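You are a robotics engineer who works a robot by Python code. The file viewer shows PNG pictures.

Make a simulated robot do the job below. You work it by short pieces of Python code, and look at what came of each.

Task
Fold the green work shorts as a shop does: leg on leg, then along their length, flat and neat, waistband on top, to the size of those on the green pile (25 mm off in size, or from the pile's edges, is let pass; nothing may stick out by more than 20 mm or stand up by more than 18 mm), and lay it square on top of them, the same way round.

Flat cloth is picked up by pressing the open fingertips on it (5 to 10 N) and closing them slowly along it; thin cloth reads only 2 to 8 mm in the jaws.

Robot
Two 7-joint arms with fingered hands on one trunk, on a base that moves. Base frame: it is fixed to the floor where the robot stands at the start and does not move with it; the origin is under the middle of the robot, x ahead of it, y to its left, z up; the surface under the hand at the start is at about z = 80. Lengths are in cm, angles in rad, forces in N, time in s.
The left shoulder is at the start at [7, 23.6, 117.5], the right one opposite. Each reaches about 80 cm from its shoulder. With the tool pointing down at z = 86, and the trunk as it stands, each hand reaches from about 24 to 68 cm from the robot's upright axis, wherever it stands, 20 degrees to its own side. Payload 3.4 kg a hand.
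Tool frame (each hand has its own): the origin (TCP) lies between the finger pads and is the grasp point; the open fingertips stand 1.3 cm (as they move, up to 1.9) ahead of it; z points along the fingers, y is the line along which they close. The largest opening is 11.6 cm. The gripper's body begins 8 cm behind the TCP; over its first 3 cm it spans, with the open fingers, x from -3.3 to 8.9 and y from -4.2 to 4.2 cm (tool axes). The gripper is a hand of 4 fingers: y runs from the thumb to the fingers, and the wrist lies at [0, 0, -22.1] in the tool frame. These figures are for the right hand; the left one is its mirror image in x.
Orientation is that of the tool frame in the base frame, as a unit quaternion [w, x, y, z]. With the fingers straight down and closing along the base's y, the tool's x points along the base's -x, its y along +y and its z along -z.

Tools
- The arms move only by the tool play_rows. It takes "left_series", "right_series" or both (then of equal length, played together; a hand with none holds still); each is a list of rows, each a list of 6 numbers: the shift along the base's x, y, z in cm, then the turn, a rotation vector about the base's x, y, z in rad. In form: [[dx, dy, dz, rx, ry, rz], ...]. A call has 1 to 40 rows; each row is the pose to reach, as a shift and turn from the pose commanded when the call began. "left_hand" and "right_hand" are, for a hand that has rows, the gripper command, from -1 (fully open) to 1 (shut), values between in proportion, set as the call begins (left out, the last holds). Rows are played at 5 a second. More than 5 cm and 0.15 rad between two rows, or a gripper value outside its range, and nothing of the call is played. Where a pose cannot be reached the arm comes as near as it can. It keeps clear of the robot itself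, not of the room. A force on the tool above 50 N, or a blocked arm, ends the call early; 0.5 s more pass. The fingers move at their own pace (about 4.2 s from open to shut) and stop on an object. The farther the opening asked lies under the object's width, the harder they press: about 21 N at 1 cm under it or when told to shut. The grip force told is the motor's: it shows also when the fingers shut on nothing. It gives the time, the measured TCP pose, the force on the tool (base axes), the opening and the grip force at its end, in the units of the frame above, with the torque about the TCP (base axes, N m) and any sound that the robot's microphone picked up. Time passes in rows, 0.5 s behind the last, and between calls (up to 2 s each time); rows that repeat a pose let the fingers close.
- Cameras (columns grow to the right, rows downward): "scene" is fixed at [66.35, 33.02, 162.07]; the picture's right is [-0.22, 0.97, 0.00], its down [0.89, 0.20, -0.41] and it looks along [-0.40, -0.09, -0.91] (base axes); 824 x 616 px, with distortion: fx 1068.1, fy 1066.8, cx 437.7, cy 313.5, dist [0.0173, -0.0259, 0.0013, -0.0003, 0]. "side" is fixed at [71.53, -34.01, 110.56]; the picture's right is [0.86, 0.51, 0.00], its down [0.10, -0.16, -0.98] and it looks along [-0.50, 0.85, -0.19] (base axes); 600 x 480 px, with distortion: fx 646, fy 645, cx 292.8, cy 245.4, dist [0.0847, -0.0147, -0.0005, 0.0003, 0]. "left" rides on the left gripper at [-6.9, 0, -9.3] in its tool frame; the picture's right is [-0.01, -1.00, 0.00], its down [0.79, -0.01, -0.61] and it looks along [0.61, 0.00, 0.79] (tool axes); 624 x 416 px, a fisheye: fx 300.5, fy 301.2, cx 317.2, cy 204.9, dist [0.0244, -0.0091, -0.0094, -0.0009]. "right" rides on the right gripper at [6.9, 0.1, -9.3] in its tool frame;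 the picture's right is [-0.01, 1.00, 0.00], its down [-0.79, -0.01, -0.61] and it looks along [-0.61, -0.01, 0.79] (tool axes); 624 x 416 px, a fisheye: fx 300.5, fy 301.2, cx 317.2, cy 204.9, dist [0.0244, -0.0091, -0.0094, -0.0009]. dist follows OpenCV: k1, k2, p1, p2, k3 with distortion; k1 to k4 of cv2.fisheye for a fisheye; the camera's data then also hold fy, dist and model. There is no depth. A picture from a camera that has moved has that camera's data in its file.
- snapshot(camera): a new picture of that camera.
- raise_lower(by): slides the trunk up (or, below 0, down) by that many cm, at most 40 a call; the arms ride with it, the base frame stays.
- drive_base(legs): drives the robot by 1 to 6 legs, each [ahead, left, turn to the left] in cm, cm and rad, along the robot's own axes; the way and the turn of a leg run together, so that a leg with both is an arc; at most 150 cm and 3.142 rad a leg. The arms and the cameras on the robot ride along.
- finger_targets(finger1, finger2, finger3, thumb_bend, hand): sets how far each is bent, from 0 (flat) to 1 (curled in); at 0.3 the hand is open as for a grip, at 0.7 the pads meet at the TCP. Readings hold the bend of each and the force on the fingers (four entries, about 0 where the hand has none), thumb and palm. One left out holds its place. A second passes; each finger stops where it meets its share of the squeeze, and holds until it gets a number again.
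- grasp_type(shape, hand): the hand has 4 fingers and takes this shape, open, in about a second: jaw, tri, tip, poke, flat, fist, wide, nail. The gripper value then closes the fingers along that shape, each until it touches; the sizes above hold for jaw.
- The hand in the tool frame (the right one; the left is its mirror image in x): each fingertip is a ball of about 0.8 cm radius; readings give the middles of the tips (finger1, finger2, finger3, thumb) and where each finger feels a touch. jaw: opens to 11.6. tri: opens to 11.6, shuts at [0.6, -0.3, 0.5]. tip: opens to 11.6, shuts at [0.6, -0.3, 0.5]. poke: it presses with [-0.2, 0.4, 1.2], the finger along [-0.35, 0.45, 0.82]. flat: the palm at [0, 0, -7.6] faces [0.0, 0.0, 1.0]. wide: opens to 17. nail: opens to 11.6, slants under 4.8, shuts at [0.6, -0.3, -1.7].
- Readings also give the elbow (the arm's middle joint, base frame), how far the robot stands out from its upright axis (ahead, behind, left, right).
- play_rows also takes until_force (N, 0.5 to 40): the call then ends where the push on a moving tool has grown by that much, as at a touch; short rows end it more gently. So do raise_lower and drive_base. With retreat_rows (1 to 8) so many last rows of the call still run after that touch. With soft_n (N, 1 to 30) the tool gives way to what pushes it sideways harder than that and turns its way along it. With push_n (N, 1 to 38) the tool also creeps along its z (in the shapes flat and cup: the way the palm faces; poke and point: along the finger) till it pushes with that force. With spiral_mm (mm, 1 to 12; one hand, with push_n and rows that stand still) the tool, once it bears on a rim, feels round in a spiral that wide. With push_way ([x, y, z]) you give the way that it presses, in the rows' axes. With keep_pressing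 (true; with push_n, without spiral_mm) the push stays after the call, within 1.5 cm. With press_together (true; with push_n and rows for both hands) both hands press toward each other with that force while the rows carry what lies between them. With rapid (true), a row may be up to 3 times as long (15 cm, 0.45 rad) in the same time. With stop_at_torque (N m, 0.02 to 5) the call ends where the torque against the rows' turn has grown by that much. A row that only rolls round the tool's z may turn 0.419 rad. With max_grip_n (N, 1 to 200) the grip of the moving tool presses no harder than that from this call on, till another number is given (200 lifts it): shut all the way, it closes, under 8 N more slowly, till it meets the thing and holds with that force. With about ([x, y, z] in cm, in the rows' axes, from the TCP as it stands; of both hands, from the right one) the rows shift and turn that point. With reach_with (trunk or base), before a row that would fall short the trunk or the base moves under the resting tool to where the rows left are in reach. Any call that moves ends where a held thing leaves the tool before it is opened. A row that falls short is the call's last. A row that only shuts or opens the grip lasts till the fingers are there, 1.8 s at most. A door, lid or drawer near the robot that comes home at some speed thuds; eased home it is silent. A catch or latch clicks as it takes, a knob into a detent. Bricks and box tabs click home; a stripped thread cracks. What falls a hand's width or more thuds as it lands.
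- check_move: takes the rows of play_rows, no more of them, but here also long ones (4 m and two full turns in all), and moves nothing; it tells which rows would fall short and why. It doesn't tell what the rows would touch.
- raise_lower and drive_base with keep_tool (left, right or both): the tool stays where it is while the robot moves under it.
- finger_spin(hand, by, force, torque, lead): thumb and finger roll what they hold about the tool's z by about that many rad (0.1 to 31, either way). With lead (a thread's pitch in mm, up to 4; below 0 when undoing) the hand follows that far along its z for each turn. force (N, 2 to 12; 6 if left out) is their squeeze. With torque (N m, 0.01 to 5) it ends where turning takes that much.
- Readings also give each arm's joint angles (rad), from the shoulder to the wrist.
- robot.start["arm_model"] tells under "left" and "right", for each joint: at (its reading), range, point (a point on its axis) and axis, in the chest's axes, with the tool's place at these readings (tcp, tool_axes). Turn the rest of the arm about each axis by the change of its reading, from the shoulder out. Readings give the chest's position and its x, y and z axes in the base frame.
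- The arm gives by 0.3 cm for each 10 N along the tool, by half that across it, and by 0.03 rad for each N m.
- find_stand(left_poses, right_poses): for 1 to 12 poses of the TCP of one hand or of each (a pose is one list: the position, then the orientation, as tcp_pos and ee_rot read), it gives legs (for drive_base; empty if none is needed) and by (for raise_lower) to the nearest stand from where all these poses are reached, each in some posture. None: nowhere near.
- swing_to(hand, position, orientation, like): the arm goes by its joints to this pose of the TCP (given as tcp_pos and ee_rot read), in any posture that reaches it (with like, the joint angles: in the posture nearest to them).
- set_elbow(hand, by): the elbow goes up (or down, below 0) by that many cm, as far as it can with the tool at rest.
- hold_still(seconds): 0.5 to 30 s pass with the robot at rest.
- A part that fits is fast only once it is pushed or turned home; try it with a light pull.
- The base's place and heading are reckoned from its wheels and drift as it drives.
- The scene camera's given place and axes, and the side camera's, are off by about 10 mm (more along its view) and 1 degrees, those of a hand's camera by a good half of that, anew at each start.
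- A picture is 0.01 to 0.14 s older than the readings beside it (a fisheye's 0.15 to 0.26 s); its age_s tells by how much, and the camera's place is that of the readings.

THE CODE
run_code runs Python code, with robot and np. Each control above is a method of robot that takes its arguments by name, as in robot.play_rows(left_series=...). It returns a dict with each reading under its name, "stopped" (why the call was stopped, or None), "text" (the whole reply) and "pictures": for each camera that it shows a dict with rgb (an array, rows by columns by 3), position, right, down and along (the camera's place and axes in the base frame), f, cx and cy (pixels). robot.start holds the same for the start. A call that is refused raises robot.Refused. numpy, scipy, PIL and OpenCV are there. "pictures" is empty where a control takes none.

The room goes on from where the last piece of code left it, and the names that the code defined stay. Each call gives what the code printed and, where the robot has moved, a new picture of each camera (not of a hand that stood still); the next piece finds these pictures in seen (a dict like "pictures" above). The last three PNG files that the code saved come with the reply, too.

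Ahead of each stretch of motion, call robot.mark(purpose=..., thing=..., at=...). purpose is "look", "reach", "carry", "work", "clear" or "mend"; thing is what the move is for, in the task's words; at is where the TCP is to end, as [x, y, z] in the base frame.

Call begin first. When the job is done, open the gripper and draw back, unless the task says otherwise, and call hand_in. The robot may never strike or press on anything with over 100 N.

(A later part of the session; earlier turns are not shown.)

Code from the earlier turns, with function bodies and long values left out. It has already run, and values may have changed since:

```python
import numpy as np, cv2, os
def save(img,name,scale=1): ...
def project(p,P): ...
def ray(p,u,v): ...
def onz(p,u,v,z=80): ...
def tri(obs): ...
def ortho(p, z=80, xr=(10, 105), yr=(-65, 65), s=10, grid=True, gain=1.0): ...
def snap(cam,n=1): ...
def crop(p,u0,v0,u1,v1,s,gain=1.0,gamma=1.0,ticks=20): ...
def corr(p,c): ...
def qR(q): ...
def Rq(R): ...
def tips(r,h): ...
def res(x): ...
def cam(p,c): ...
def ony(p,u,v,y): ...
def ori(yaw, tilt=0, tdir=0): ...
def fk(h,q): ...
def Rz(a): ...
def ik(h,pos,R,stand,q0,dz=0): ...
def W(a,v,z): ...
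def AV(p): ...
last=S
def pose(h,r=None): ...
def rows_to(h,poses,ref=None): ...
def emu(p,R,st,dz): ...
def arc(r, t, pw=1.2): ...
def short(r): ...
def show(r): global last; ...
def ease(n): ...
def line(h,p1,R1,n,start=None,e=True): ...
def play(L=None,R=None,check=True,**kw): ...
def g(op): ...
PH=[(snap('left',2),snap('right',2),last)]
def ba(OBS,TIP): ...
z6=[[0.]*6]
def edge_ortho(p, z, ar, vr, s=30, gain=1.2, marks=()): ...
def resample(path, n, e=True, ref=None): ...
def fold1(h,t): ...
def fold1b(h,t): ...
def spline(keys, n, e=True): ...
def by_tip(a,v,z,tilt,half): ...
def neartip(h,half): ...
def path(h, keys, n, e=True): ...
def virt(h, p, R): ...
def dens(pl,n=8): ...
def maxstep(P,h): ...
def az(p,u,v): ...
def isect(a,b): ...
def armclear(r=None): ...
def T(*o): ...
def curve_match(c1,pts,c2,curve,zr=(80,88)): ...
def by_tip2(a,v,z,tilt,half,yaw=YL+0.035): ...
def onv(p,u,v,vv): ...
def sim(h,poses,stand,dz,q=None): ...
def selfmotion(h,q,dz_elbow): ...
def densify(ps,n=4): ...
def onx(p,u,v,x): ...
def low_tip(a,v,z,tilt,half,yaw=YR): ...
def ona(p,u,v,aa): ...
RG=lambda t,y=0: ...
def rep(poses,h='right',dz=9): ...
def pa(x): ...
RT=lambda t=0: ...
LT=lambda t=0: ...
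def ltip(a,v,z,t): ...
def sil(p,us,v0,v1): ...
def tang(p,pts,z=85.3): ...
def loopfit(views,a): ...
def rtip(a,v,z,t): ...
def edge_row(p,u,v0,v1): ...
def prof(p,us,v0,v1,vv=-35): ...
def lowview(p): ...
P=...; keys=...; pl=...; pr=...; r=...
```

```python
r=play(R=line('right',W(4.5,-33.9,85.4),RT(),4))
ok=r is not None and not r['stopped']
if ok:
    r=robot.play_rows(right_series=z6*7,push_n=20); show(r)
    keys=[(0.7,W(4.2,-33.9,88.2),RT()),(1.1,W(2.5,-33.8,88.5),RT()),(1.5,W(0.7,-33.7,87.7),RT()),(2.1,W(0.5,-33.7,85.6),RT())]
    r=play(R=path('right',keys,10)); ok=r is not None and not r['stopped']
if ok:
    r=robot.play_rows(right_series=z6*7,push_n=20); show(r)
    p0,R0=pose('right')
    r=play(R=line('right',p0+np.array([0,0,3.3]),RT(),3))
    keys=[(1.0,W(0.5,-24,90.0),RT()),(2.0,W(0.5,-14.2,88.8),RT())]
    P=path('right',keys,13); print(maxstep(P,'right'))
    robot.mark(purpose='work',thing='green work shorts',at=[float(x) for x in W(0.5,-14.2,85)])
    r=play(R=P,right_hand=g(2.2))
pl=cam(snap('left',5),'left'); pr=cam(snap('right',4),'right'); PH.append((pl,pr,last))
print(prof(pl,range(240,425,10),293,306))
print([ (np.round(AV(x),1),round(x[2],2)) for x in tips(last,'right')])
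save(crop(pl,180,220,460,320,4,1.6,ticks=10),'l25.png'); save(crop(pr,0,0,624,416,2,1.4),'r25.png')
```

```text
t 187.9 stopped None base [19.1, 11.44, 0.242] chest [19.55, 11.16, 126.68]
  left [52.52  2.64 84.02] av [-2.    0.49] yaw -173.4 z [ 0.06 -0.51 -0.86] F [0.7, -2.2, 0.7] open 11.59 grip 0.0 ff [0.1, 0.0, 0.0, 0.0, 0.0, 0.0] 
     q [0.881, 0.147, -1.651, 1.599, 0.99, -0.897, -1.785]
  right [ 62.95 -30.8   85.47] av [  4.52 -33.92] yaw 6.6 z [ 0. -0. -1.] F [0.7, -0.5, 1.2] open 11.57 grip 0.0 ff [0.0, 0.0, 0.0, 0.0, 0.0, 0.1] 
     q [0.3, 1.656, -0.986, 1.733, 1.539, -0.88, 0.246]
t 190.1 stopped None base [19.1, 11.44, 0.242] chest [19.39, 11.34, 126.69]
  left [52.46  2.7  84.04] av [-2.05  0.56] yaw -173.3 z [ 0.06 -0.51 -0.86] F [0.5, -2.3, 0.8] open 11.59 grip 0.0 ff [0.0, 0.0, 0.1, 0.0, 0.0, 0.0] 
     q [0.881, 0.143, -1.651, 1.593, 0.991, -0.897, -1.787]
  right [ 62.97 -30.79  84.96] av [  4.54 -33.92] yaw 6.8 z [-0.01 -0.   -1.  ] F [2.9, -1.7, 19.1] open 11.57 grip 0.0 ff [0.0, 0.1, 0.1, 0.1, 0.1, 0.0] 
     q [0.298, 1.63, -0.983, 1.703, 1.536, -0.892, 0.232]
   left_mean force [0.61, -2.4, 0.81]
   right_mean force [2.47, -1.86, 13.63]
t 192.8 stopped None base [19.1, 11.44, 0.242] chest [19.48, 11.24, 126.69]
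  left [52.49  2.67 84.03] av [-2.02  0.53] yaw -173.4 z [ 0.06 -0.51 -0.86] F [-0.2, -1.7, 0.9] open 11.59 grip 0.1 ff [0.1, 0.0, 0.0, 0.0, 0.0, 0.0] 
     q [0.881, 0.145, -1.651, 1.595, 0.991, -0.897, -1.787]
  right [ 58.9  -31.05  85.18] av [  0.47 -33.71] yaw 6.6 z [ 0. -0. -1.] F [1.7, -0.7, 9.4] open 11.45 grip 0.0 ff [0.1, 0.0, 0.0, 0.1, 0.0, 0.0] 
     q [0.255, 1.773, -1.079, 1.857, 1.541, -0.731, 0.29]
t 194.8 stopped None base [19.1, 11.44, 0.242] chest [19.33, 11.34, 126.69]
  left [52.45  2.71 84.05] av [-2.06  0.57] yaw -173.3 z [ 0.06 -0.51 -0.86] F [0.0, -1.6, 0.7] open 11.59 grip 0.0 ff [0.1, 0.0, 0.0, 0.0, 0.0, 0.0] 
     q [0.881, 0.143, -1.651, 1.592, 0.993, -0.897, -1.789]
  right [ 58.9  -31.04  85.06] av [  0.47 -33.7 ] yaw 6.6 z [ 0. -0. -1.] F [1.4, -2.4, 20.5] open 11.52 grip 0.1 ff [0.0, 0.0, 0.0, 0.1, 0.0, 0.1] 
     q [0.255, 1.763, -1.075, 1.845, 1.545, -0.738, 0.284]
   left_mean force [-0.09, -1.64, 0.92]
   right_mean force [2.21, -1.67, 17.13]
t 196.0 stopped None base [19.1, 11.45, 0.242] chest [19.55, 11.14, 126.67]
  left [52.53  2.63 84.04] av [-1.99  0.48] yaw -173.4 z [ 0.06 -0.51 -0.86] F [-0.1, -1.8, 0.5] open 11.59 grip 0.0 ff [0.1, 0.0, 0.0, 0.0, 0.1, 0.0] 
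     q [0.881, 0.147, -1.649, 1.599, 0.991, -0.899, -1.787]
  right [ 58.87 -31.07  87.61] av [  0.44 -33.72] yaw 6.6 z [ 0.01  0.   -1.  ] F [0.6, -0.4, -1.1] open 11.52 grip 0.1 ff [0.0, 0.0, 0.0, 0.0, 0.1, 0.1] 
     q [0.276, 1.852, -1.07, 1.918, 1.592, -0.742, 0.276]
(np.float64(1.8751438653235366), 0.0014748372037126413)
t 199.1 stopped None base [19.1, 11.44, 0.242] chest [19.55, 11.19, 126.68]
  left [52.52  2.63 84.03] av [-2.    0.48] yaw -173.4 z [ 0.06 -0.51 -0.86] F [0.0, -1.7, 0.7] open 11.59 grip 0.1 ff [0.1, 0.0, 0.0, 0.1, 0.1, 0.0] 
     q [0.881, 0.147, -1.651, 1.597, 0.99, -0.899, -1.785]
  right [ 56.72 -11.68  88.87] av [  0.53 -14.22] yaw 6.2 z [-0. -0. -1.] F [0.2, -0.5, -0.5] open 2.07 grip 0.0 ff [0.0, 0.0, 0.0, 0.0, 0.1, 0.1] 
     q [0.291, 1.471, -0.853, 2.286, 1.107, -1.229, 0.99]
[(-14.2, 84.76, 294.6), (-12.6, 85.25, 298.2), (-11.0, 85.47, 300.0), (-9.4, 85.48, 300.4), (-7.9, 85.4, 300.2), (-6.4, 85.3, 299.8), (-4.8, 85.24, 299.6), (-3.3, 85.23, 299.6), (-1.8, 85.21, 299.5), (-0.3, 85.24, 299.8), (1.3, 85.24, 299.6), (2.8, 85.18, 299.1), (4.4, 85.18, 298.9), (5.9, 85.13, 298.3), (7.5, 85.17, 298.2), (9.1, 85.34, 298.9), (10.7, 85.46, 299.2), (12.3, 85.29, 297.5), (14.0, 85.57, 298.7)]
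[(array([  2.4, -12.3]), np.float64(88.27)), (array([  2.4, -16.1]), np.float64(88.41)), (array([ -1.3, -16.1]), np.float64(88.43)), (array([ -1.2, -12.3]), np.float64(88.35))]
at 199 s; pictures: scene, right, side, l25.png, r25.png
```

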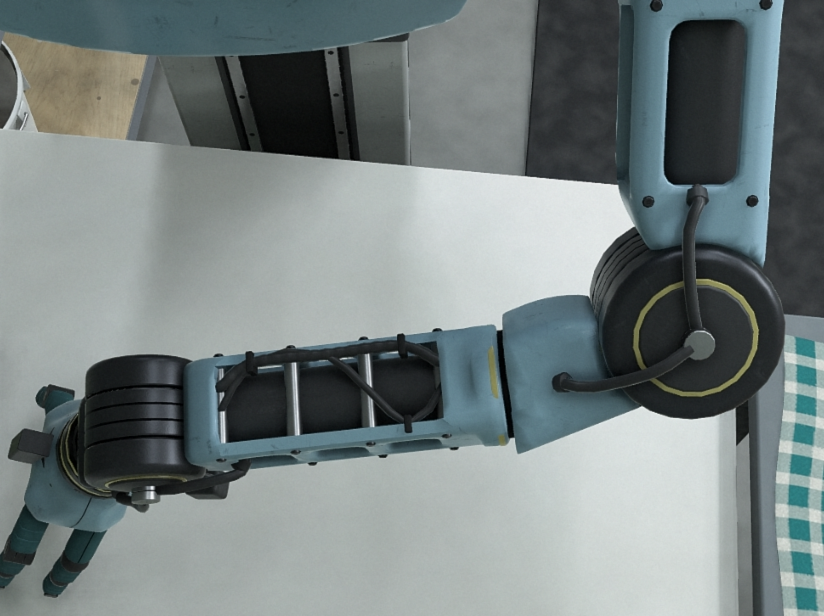

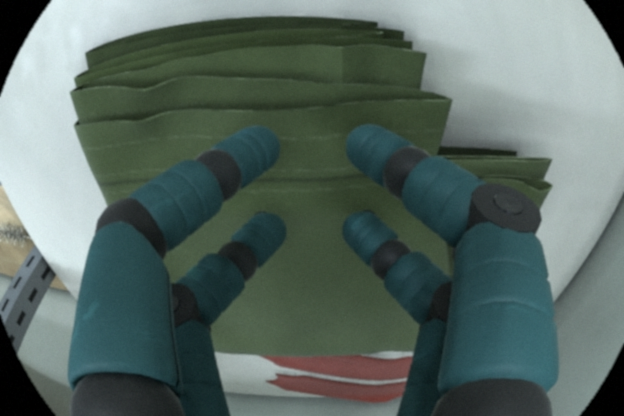

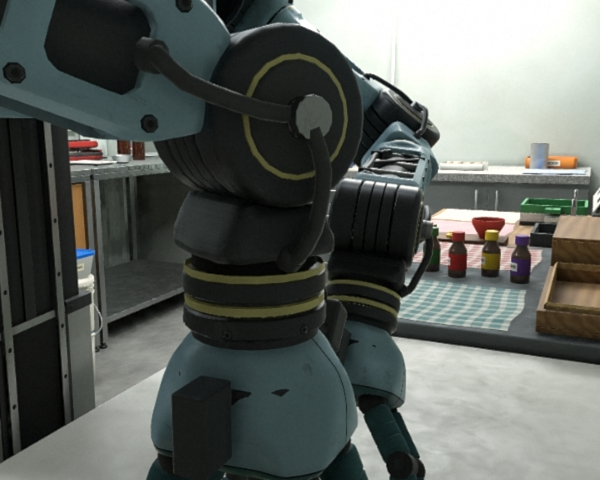

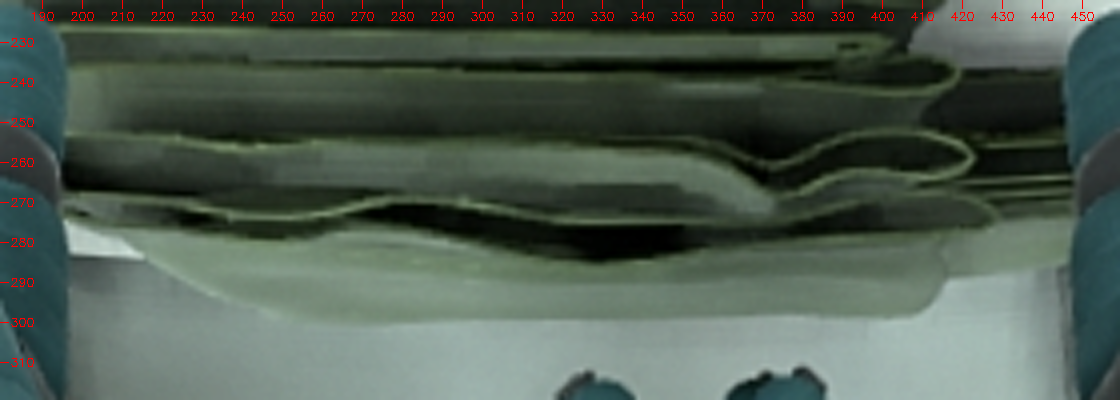

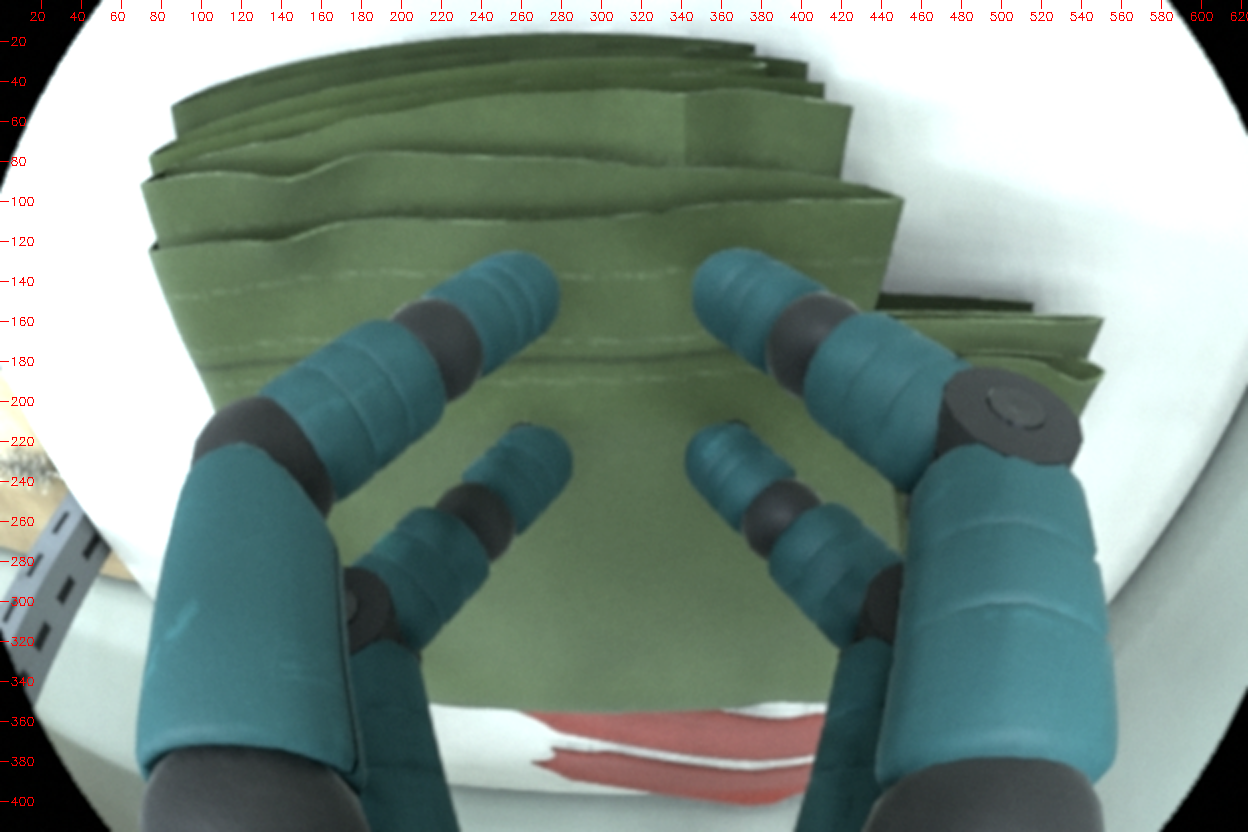

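```python
r=play(R=line('right',W(0.4,-14.0,85.2),RT(0.09),5))
if r is not None and not r['stopped']:
    r=robot.play_rows(right_series=z6*7,push_n=18,push_way=[0,0,-1]); show(r)
    plp=cam(snap('left',3),'left')
    p0,R0=pose('right')
    robot.mark(purpose='clear',thing='green work shorts',at=[float(x) for x in p0+np.array([0,0,5.5])])
    r=play(R=line('right',p0+np.array([0,0,5.5]),R0,5))
pl=cam(snap('left',5),'left'); pr=cam(snap('right',4),'right'); PH.append((pl,pr,last))
print(prof(pl,range(240,425,10),293,306))
save(np.vstack([lowview(PH[-2][0]),lowview(plp),lowview(pl)]),'l26.png'); save(crop(pr,0,0,624,416,2,1.4),'r26.png')
```

```text
t 200.7 stopped None base [19.1, 11.44, 0.242] chest [19.51, 11.21, 126.69]
  left [52.5   2.64 84.02] av [-2.02  0.5 ] yaw -173.4 z [ 0.06 -0.51 -0.86] F [0.0, -1.6, 0.7] open 11.59 grip 0.2 ff [0.0, 0.0, 0.0, 0.0, 0.0, 0.0] 
     q [0.881, 0.145, -1.651, 1.595, 0.99, -0.899, -1.787]
  right [ 56.55 -11.47  85.29] av [  0.38 -13.99] yaw 6.8 z [ 0.01 -0.09 -1.  ] F [0.3, -0.8, 3.8] open 2.14 grip 0.2 ff [0.0, 0.0, 0.0, 0.1, 0.0, 0.1] 
     q [0.272, 1.319, -0.911, 2.215, 0.92, -1.328, 1.03]
t 202.8 stopped None base [19.1, 11.44, 0.242] chest [19.33, 11.23, 126.69]
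  left [52.45  2.64 84.05] av [-2.07  0.5 ] yaw -173.3 z [ 0.06 -0.51 -0.86] F [-0.1, -1.9, 0.5] open 11.59 grip 0.1 ff [0.1, 0.0, 0.0, 0.0, 0.0, 0.1] 
     q [0.881, 0.143, -1.651, 1.592, 0.993, -0.897, -1.789]
  right [ 56.56 -11.44  85.16] av [  0.4  -13.96] yaw 6.8 z [ 0.01 -0.09 -1.  ] F [-0.4, -4.0, 19.7] open 2.09 grip 0.2 ff [0.0, 0.1, 0.1, 0.0, 0.1, 0.1] 
     q [0.271, 1.314, -0.909, 2.204, 0.923, -1.321, 1.023]
   left_mean force [0.04, -1.7, 0.58]
   right_mean force [-0.2, -2.46, 15.14]
t 204.3 stopped None base [19.1, 11.44, 0.242] chest [19.55, 11.2, 126.68]
  left [52.52  2.63 84.04] av [-2.    0.48] yaw -173.4 z [ 0.06 -0.51 -0.86] F [0.5, -2.3, 0.8] open 11.59 grip 0.0 ff [0.0, 0.1, 0.0, 0.1, 0.0, 0.0] 
     q [0.881, 0.147, -1.651, 1.597, 0.99, -0.899, -1.785]
  right [ 56.52 -11.47  90.02] av [  0.36 -13.98] yaw 6.8 z [ 0.01 -0.09 -1.  ] F [0.1, -0.5, -0.1] open 2.07 grip 0.1 ff [0.0, 0.0, 0.0, 0.1, 0.0, 0.0] 
     q [0.318, 1.412, -0.841, 2.327, 1.042, -1.389, 1.044]
[(-14.2, 84.78, 294.6), (-12.6, 85.02, 296.6), (-11.0, 85.42, 299.6), (-9.4, 85.49, 300.4), (-7.9, 85.41, 300.2), (-6.4, 85.3, 299.7), (-4.8, 85.26, 299.6), (-3.3, 85.25, 299.7), (-1.8, 85.21, 299.5), (-0.3, 85.25, 299.7), (1.3, 85.22, 299.5), (2.8, 85.2, 299.2), (4.4, 85.2, 298.9), (5.9, 85.13, 298.2), (7.5, 85.15, 298.0), (9.1, 85.33, 298.8), (10.7, 85.43, 298.9), (12.3, 85.25, 297.3), (14.0, 85.51, 298.2)]
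at 204 s; pictures: scene, right, side, l26.png, r26.png
```

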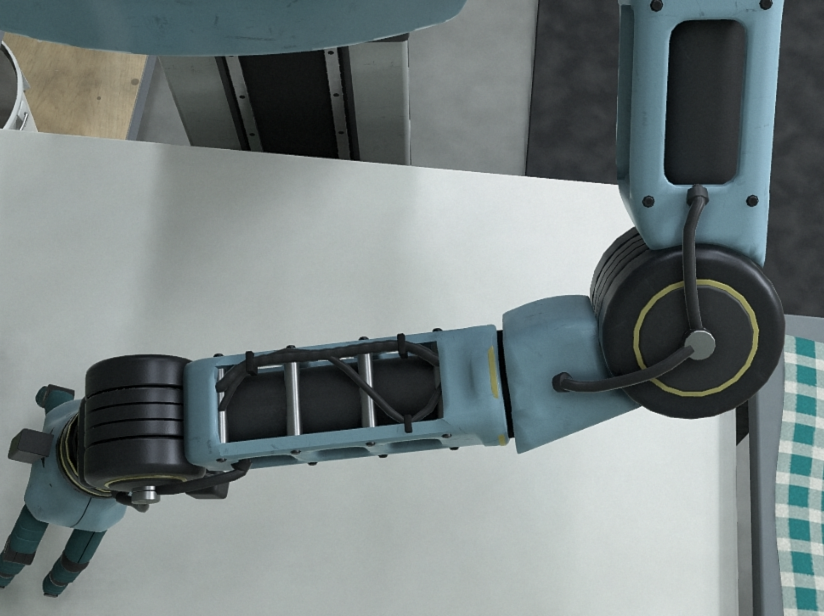

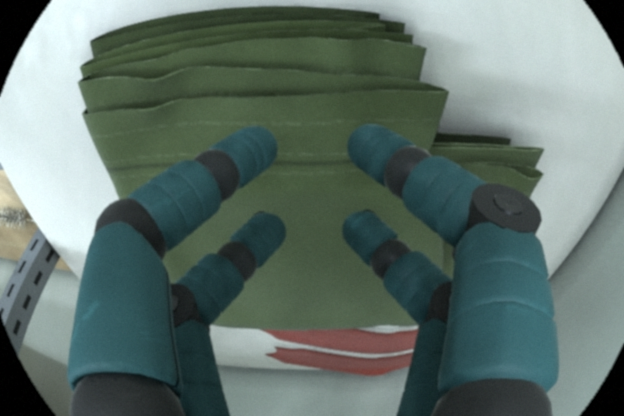

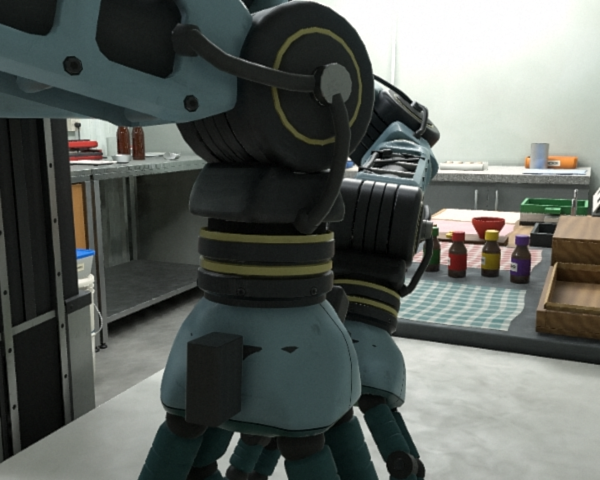

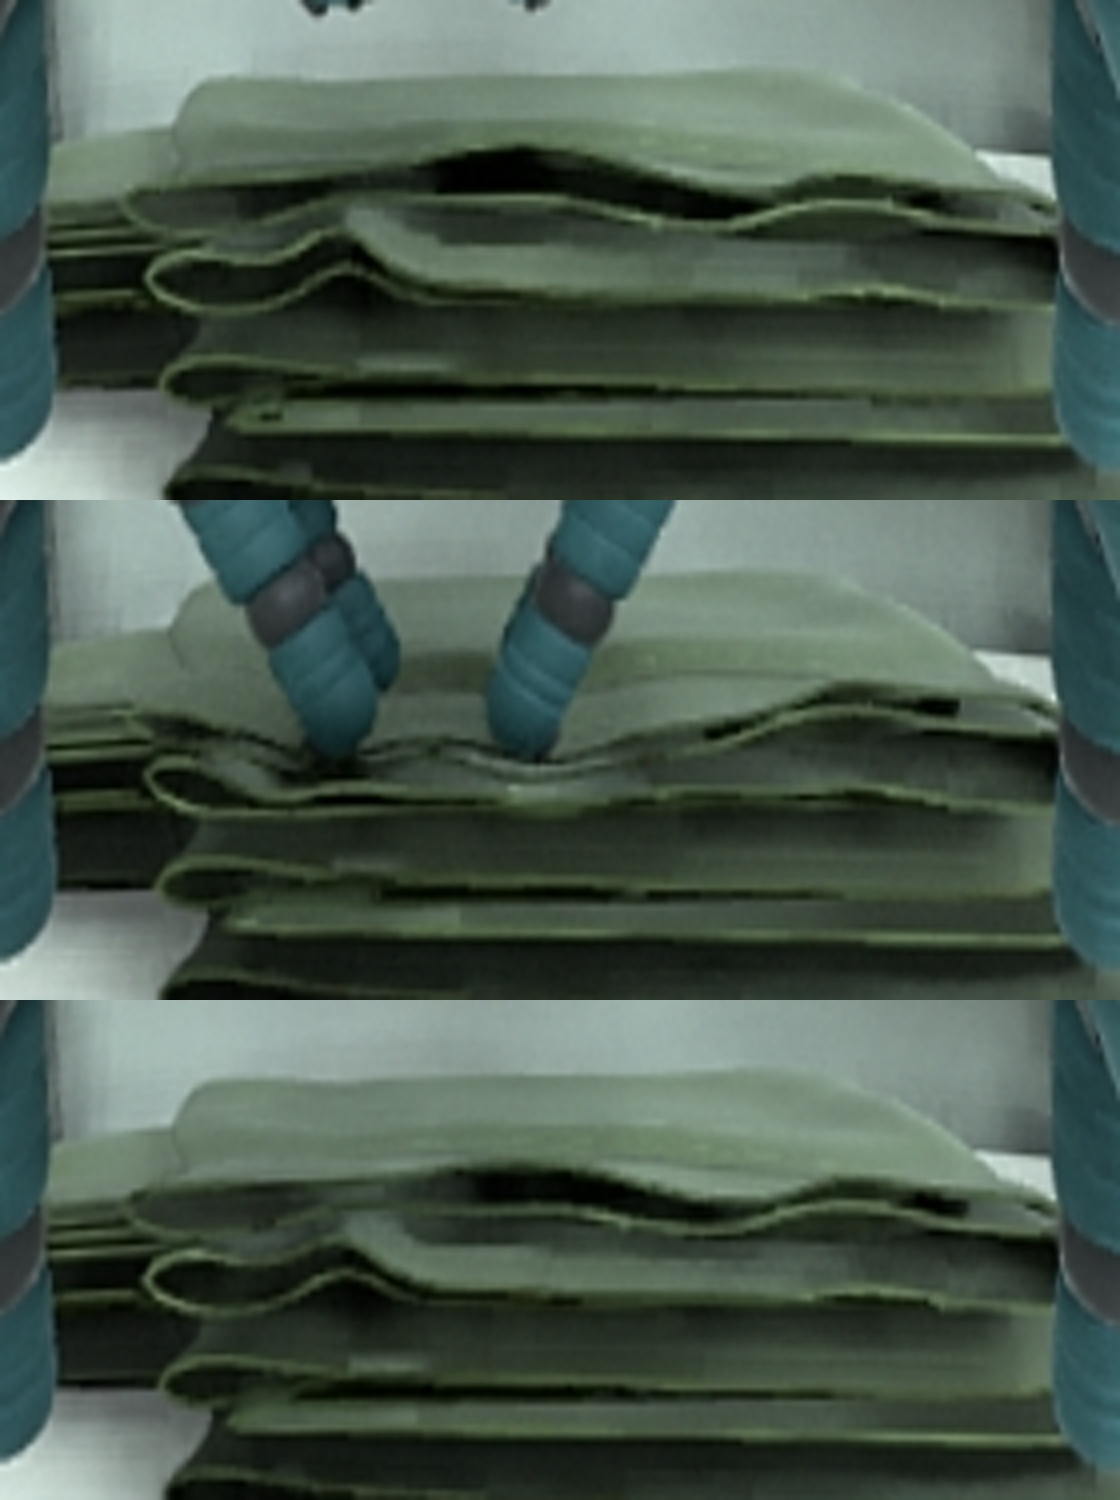

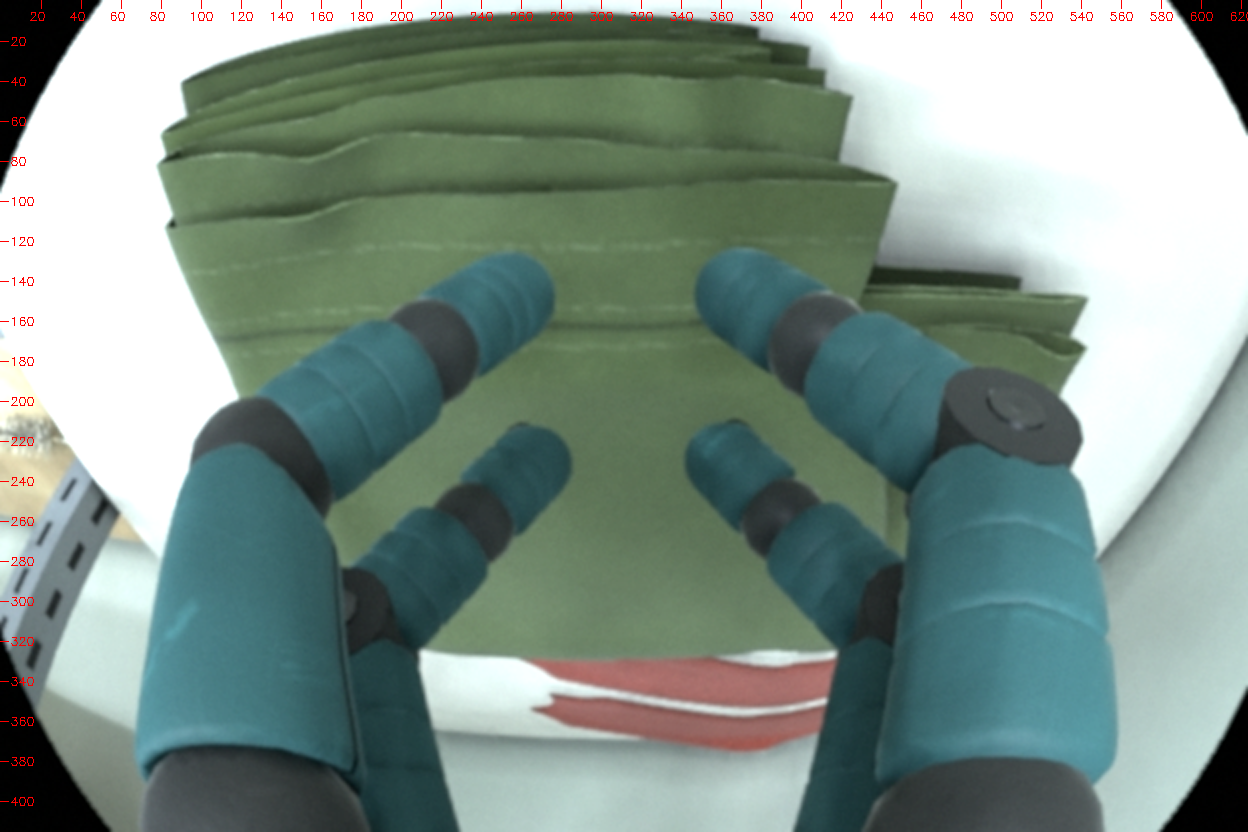

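```python
PR=line('right',W(3,-20,106),RT(0.0),16)
PL=line('left',W(-1,8,104),LT(0.1),16)
rep(PR[::4]+[PR[-1]])
print(short(robot.check_move(left_series=rows_to('left',PL),right_series=rows_to('right',PR))))
```

```text
[  0.4 -14.1] 90.2 [ 0.32  1.42 -0.84  2.32  1.06 -1.39  1.03] err 0.0 post 11.5 cam 26.0
[  1.  -15.4] 93.7 [ 0.37  1.55 -0.78  2.36  1.22 -1.36  0.97] err 0.0 post 10.9 cam 25.9
[  1.9 -17.6] 99.5 [ 0.49  1.73 -0.73  2.36  1.48 -1.34  0.84] err 0.0 post 9.6 cam 23.5
[  2.8 -19.4] 104.5 [ 0.6   1.84 -0.68  2.32  1.68 -1.38  0.7 ] err 0.0 post 8.2 cam 21.2
[  3. -20.] 106.0 [ 0.62  1.86 -0.66  2.29  1.73 -1.4   0.66] err 0.0 post 7.8 cam 20.5
ok
at 204 s; pictures: scene, side
```

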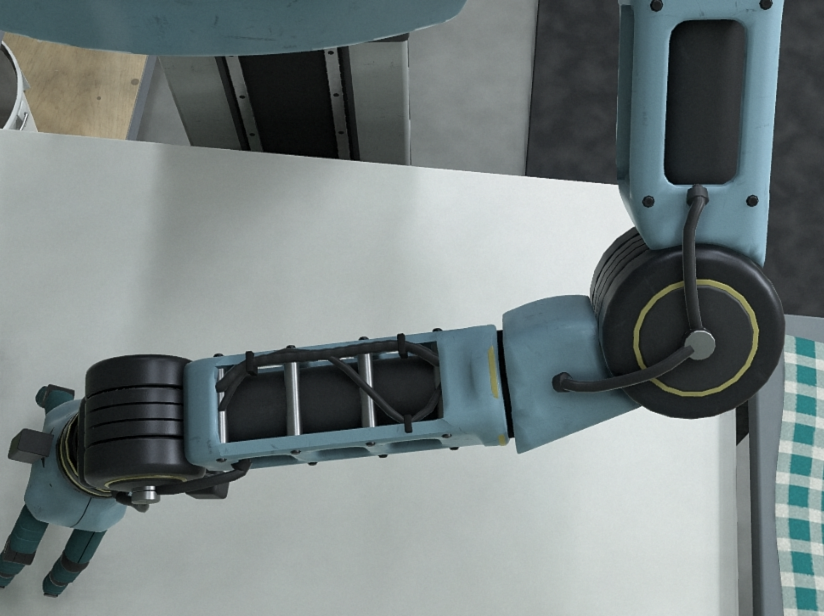

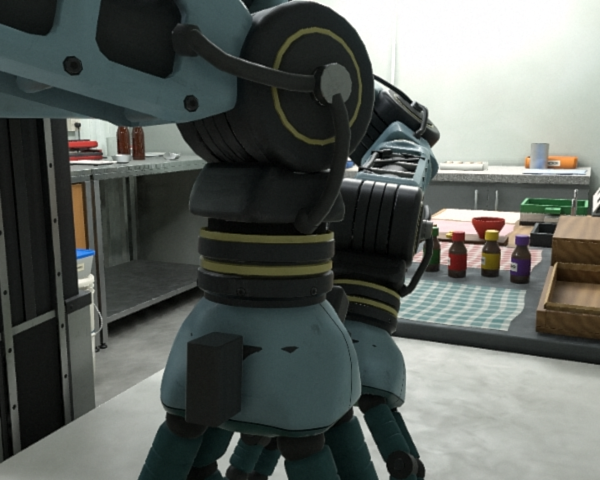

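```python
for n,a,b in [('top far corner',(448,91),(427.5,274)),('lower far corner',(425.5,47.5),(424,259)),('pile far corner',(412,34.5),(419,237))]:
    print(n,[np.round(x,2) for x in T((pr,*a),(pl,*b))])
for n,(u,v),z in [('near corner 1',(82.5,113),84.9),('near corner 2',(78.5,81),84.9),('pile near corner',(80.5,66.5),82.7),('lower hem',(543,148.5),83.6)]:
    print(n,np.round(AV(onz(pr,u,v,z)),2))
print('upper hem',[ (z,np.round(AV(onz(pr,542,173.5,z)),2)) for z in (84.4,84.8,85.2)])
print('before press',np.round(project(pr,W(15.24,-16.5,85.23)[None]),1), np.round(project(pr,W(15.6,-15.25,83.65)[None]),1))
save(crop(pr,430,120,560,210,8,1.5,ticks=10),'r27.png')
```

```text
top far corner [array([  6.83, -11.91,  84.85]), array([0.03, 0.03])]
lower far corner [array([  5.8 , -10.02,  83.92]), array([0.1, 0.1])]
pile far corner [array([ 5.5 , -9.73, 82.28]), array([0.05, 0.05])]
near corner 1 [-13.05 -11.93]
near corner 2 [-12.49  -9.98]
pile near corner [-14.07  -9.56]
lower hem [ 15.79 -15.52]
upper hem [(84.4, array([ 15.91, -17.05])), (84.8, array([ 15.47, -16.76])), (85.2, array([ 15.03, -16.47]))]
before press [[544.3 174.3]] [[542.9 145.4]]
at 204 s; pictures: r27.png
```

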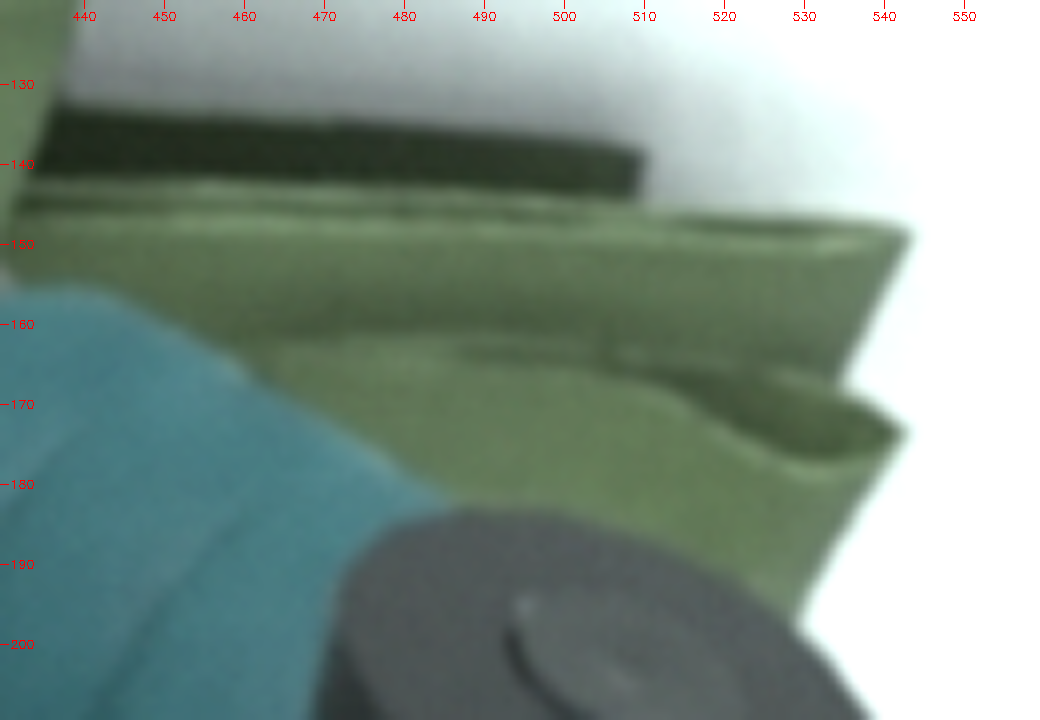

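```python
robot.mark(purpose='clear',thing='green work shorts',at=[float(x) for x in PR[-1][0]])
r=play(L=PL,R=PR,right_hand=-1)
print(armclear())
pl=cam(snap('left',5),'left'); pr=cam(snap('right',5),'right'); PH.append((pl,pr,last))
pile2=[(-13.9,-9.4),(5.35,-9.6),(5.5,-13.5),(6.8,-16.5),(14.6,-16.5),(14.6,-17.7),(16.8,-17.7),(15.8,-31),(14.3,-36.5),(-13.3,-36.8),(-13.9,-9.4)]
save(edge_ortho(pr,84.6,(-20,22),(-42,-4),24,1.3,marks=[pile2]),'o28.png'); save(crop(pl,190,150,470,380,4,1.2),'l28.png')
```

```text
t 208.1 stopped None base [19.1, 11.44, 0.242] chest [19.58, 11.17, 126.54]
  left [ 52.7   10.17 103.95] av [-0.95  7.95] yaw -173.2 z [ 0.01 -0.11 -0.99] F [0.5, -0.7, 0.0] open 11.59 grip 0.0 ff [0.0, 0.0, 0.0, 0.1, 0.0, 0.1] 
     q [1.347, 0.094, -1.415, 1.852, 1.386, -1.651, -1.545]
  right [ 59.88 -17.15 105.95] av [  3.04 -20.01] yaw 6.5 z [ 0.  0. -1.] F [0.3, -0.3, -0.7] open 11.55 grip 0.1 ff [0.1, 0.1, 0.0, 0.0, 0.1, 0.0] 
     q [0.583, 1.883, -0.63, 2.309, 1.745, -1.379, 0.67]
7.791635488939365
at 208 s; pictures: scene, right, left, side, o28.png, l28.png
```

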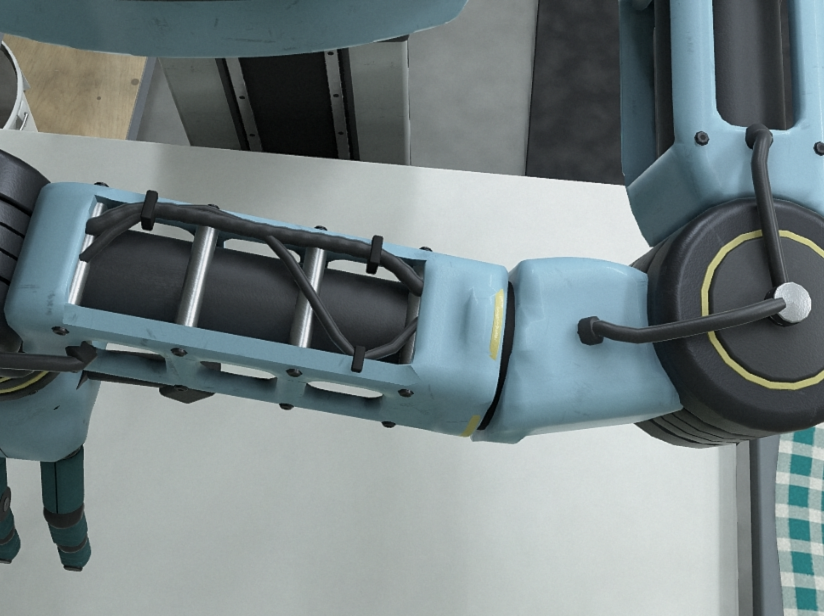

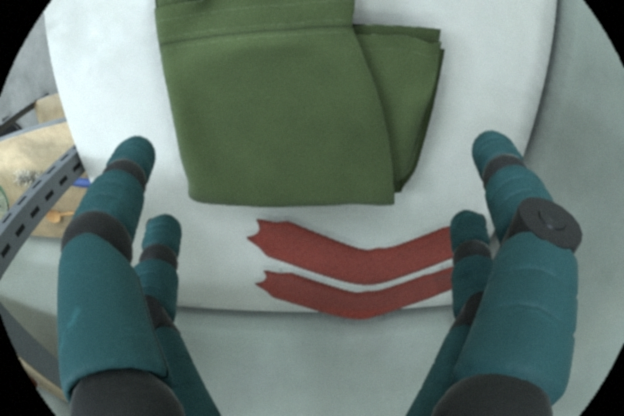

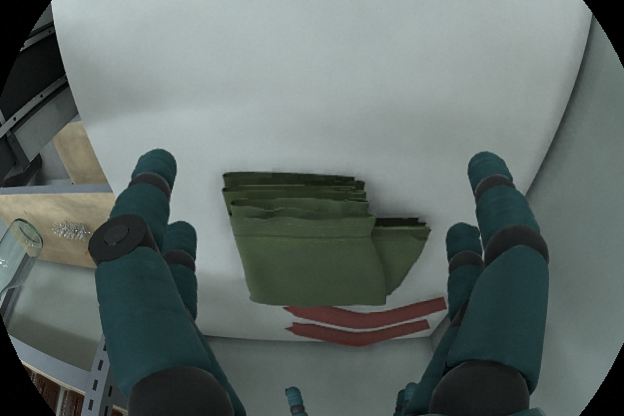

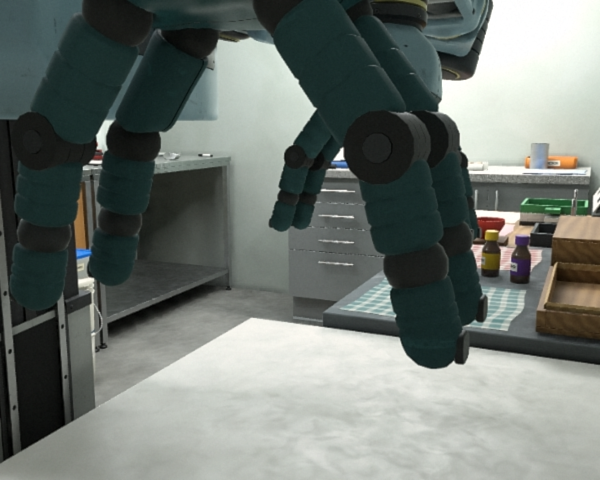

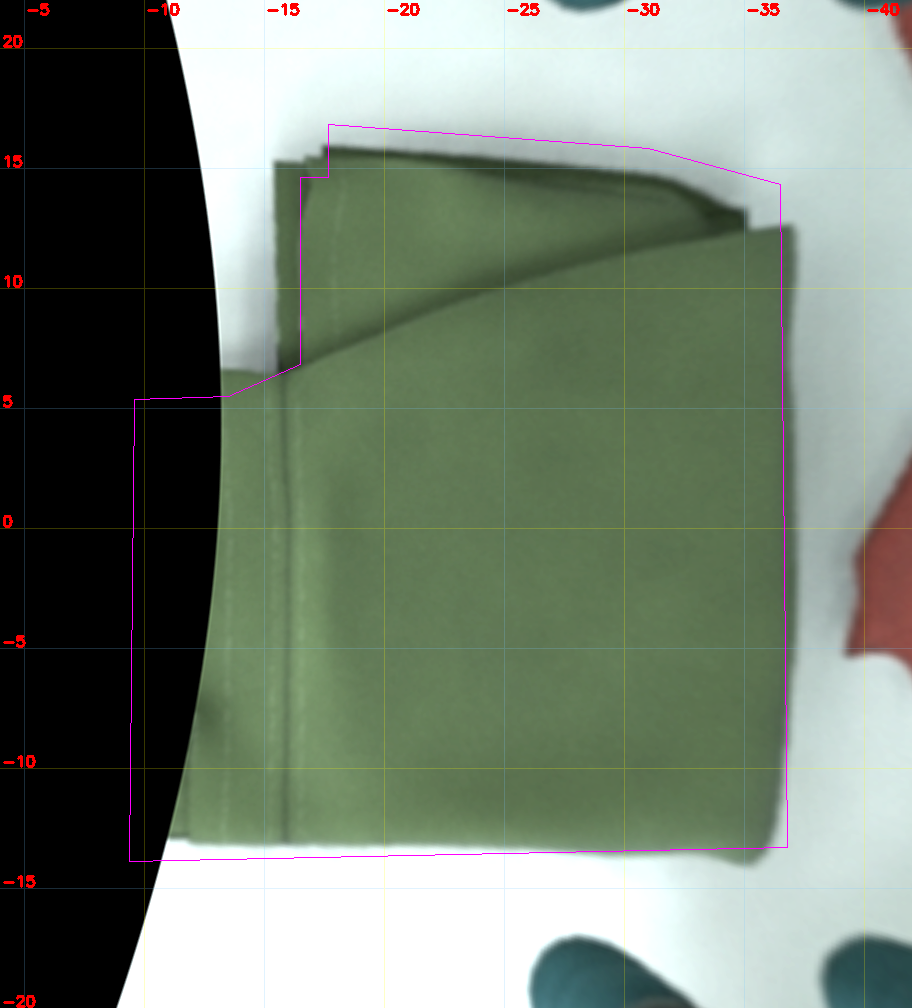

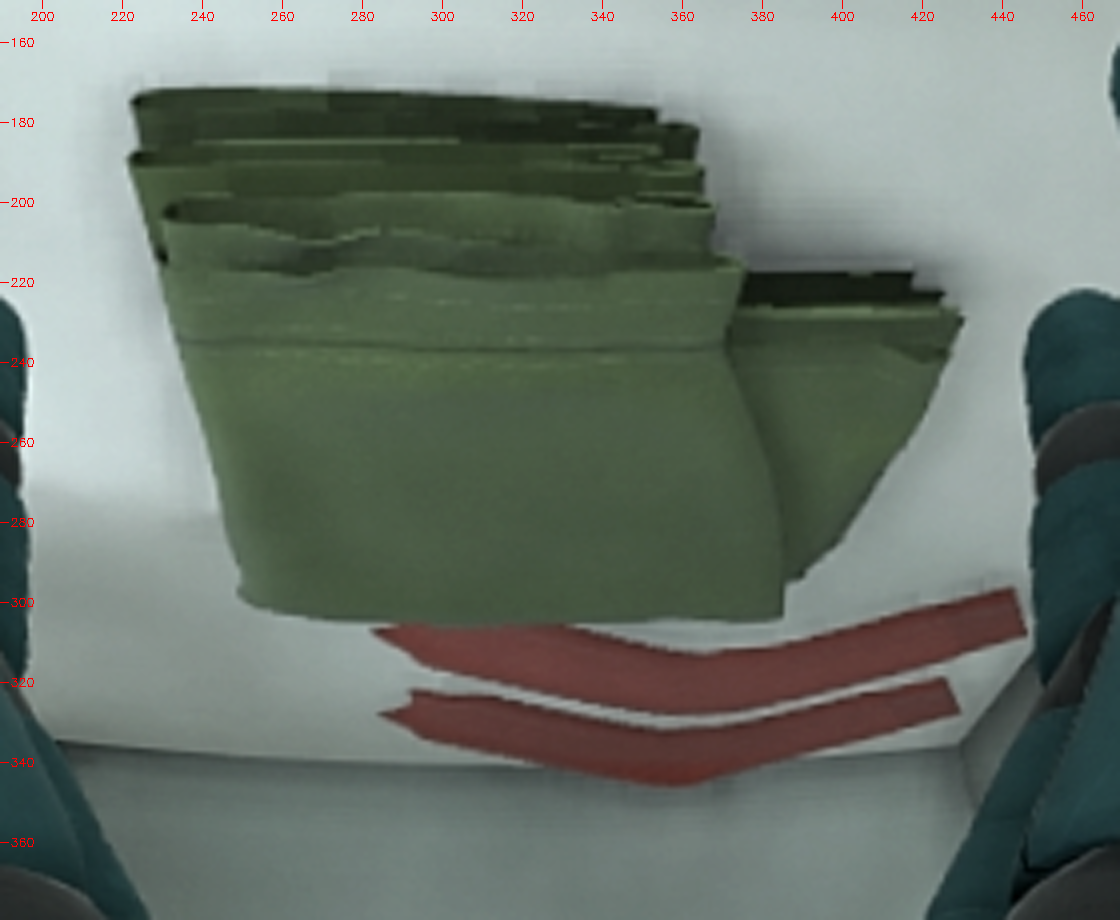

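Request:
hand_in()

```text
Handed in.
```

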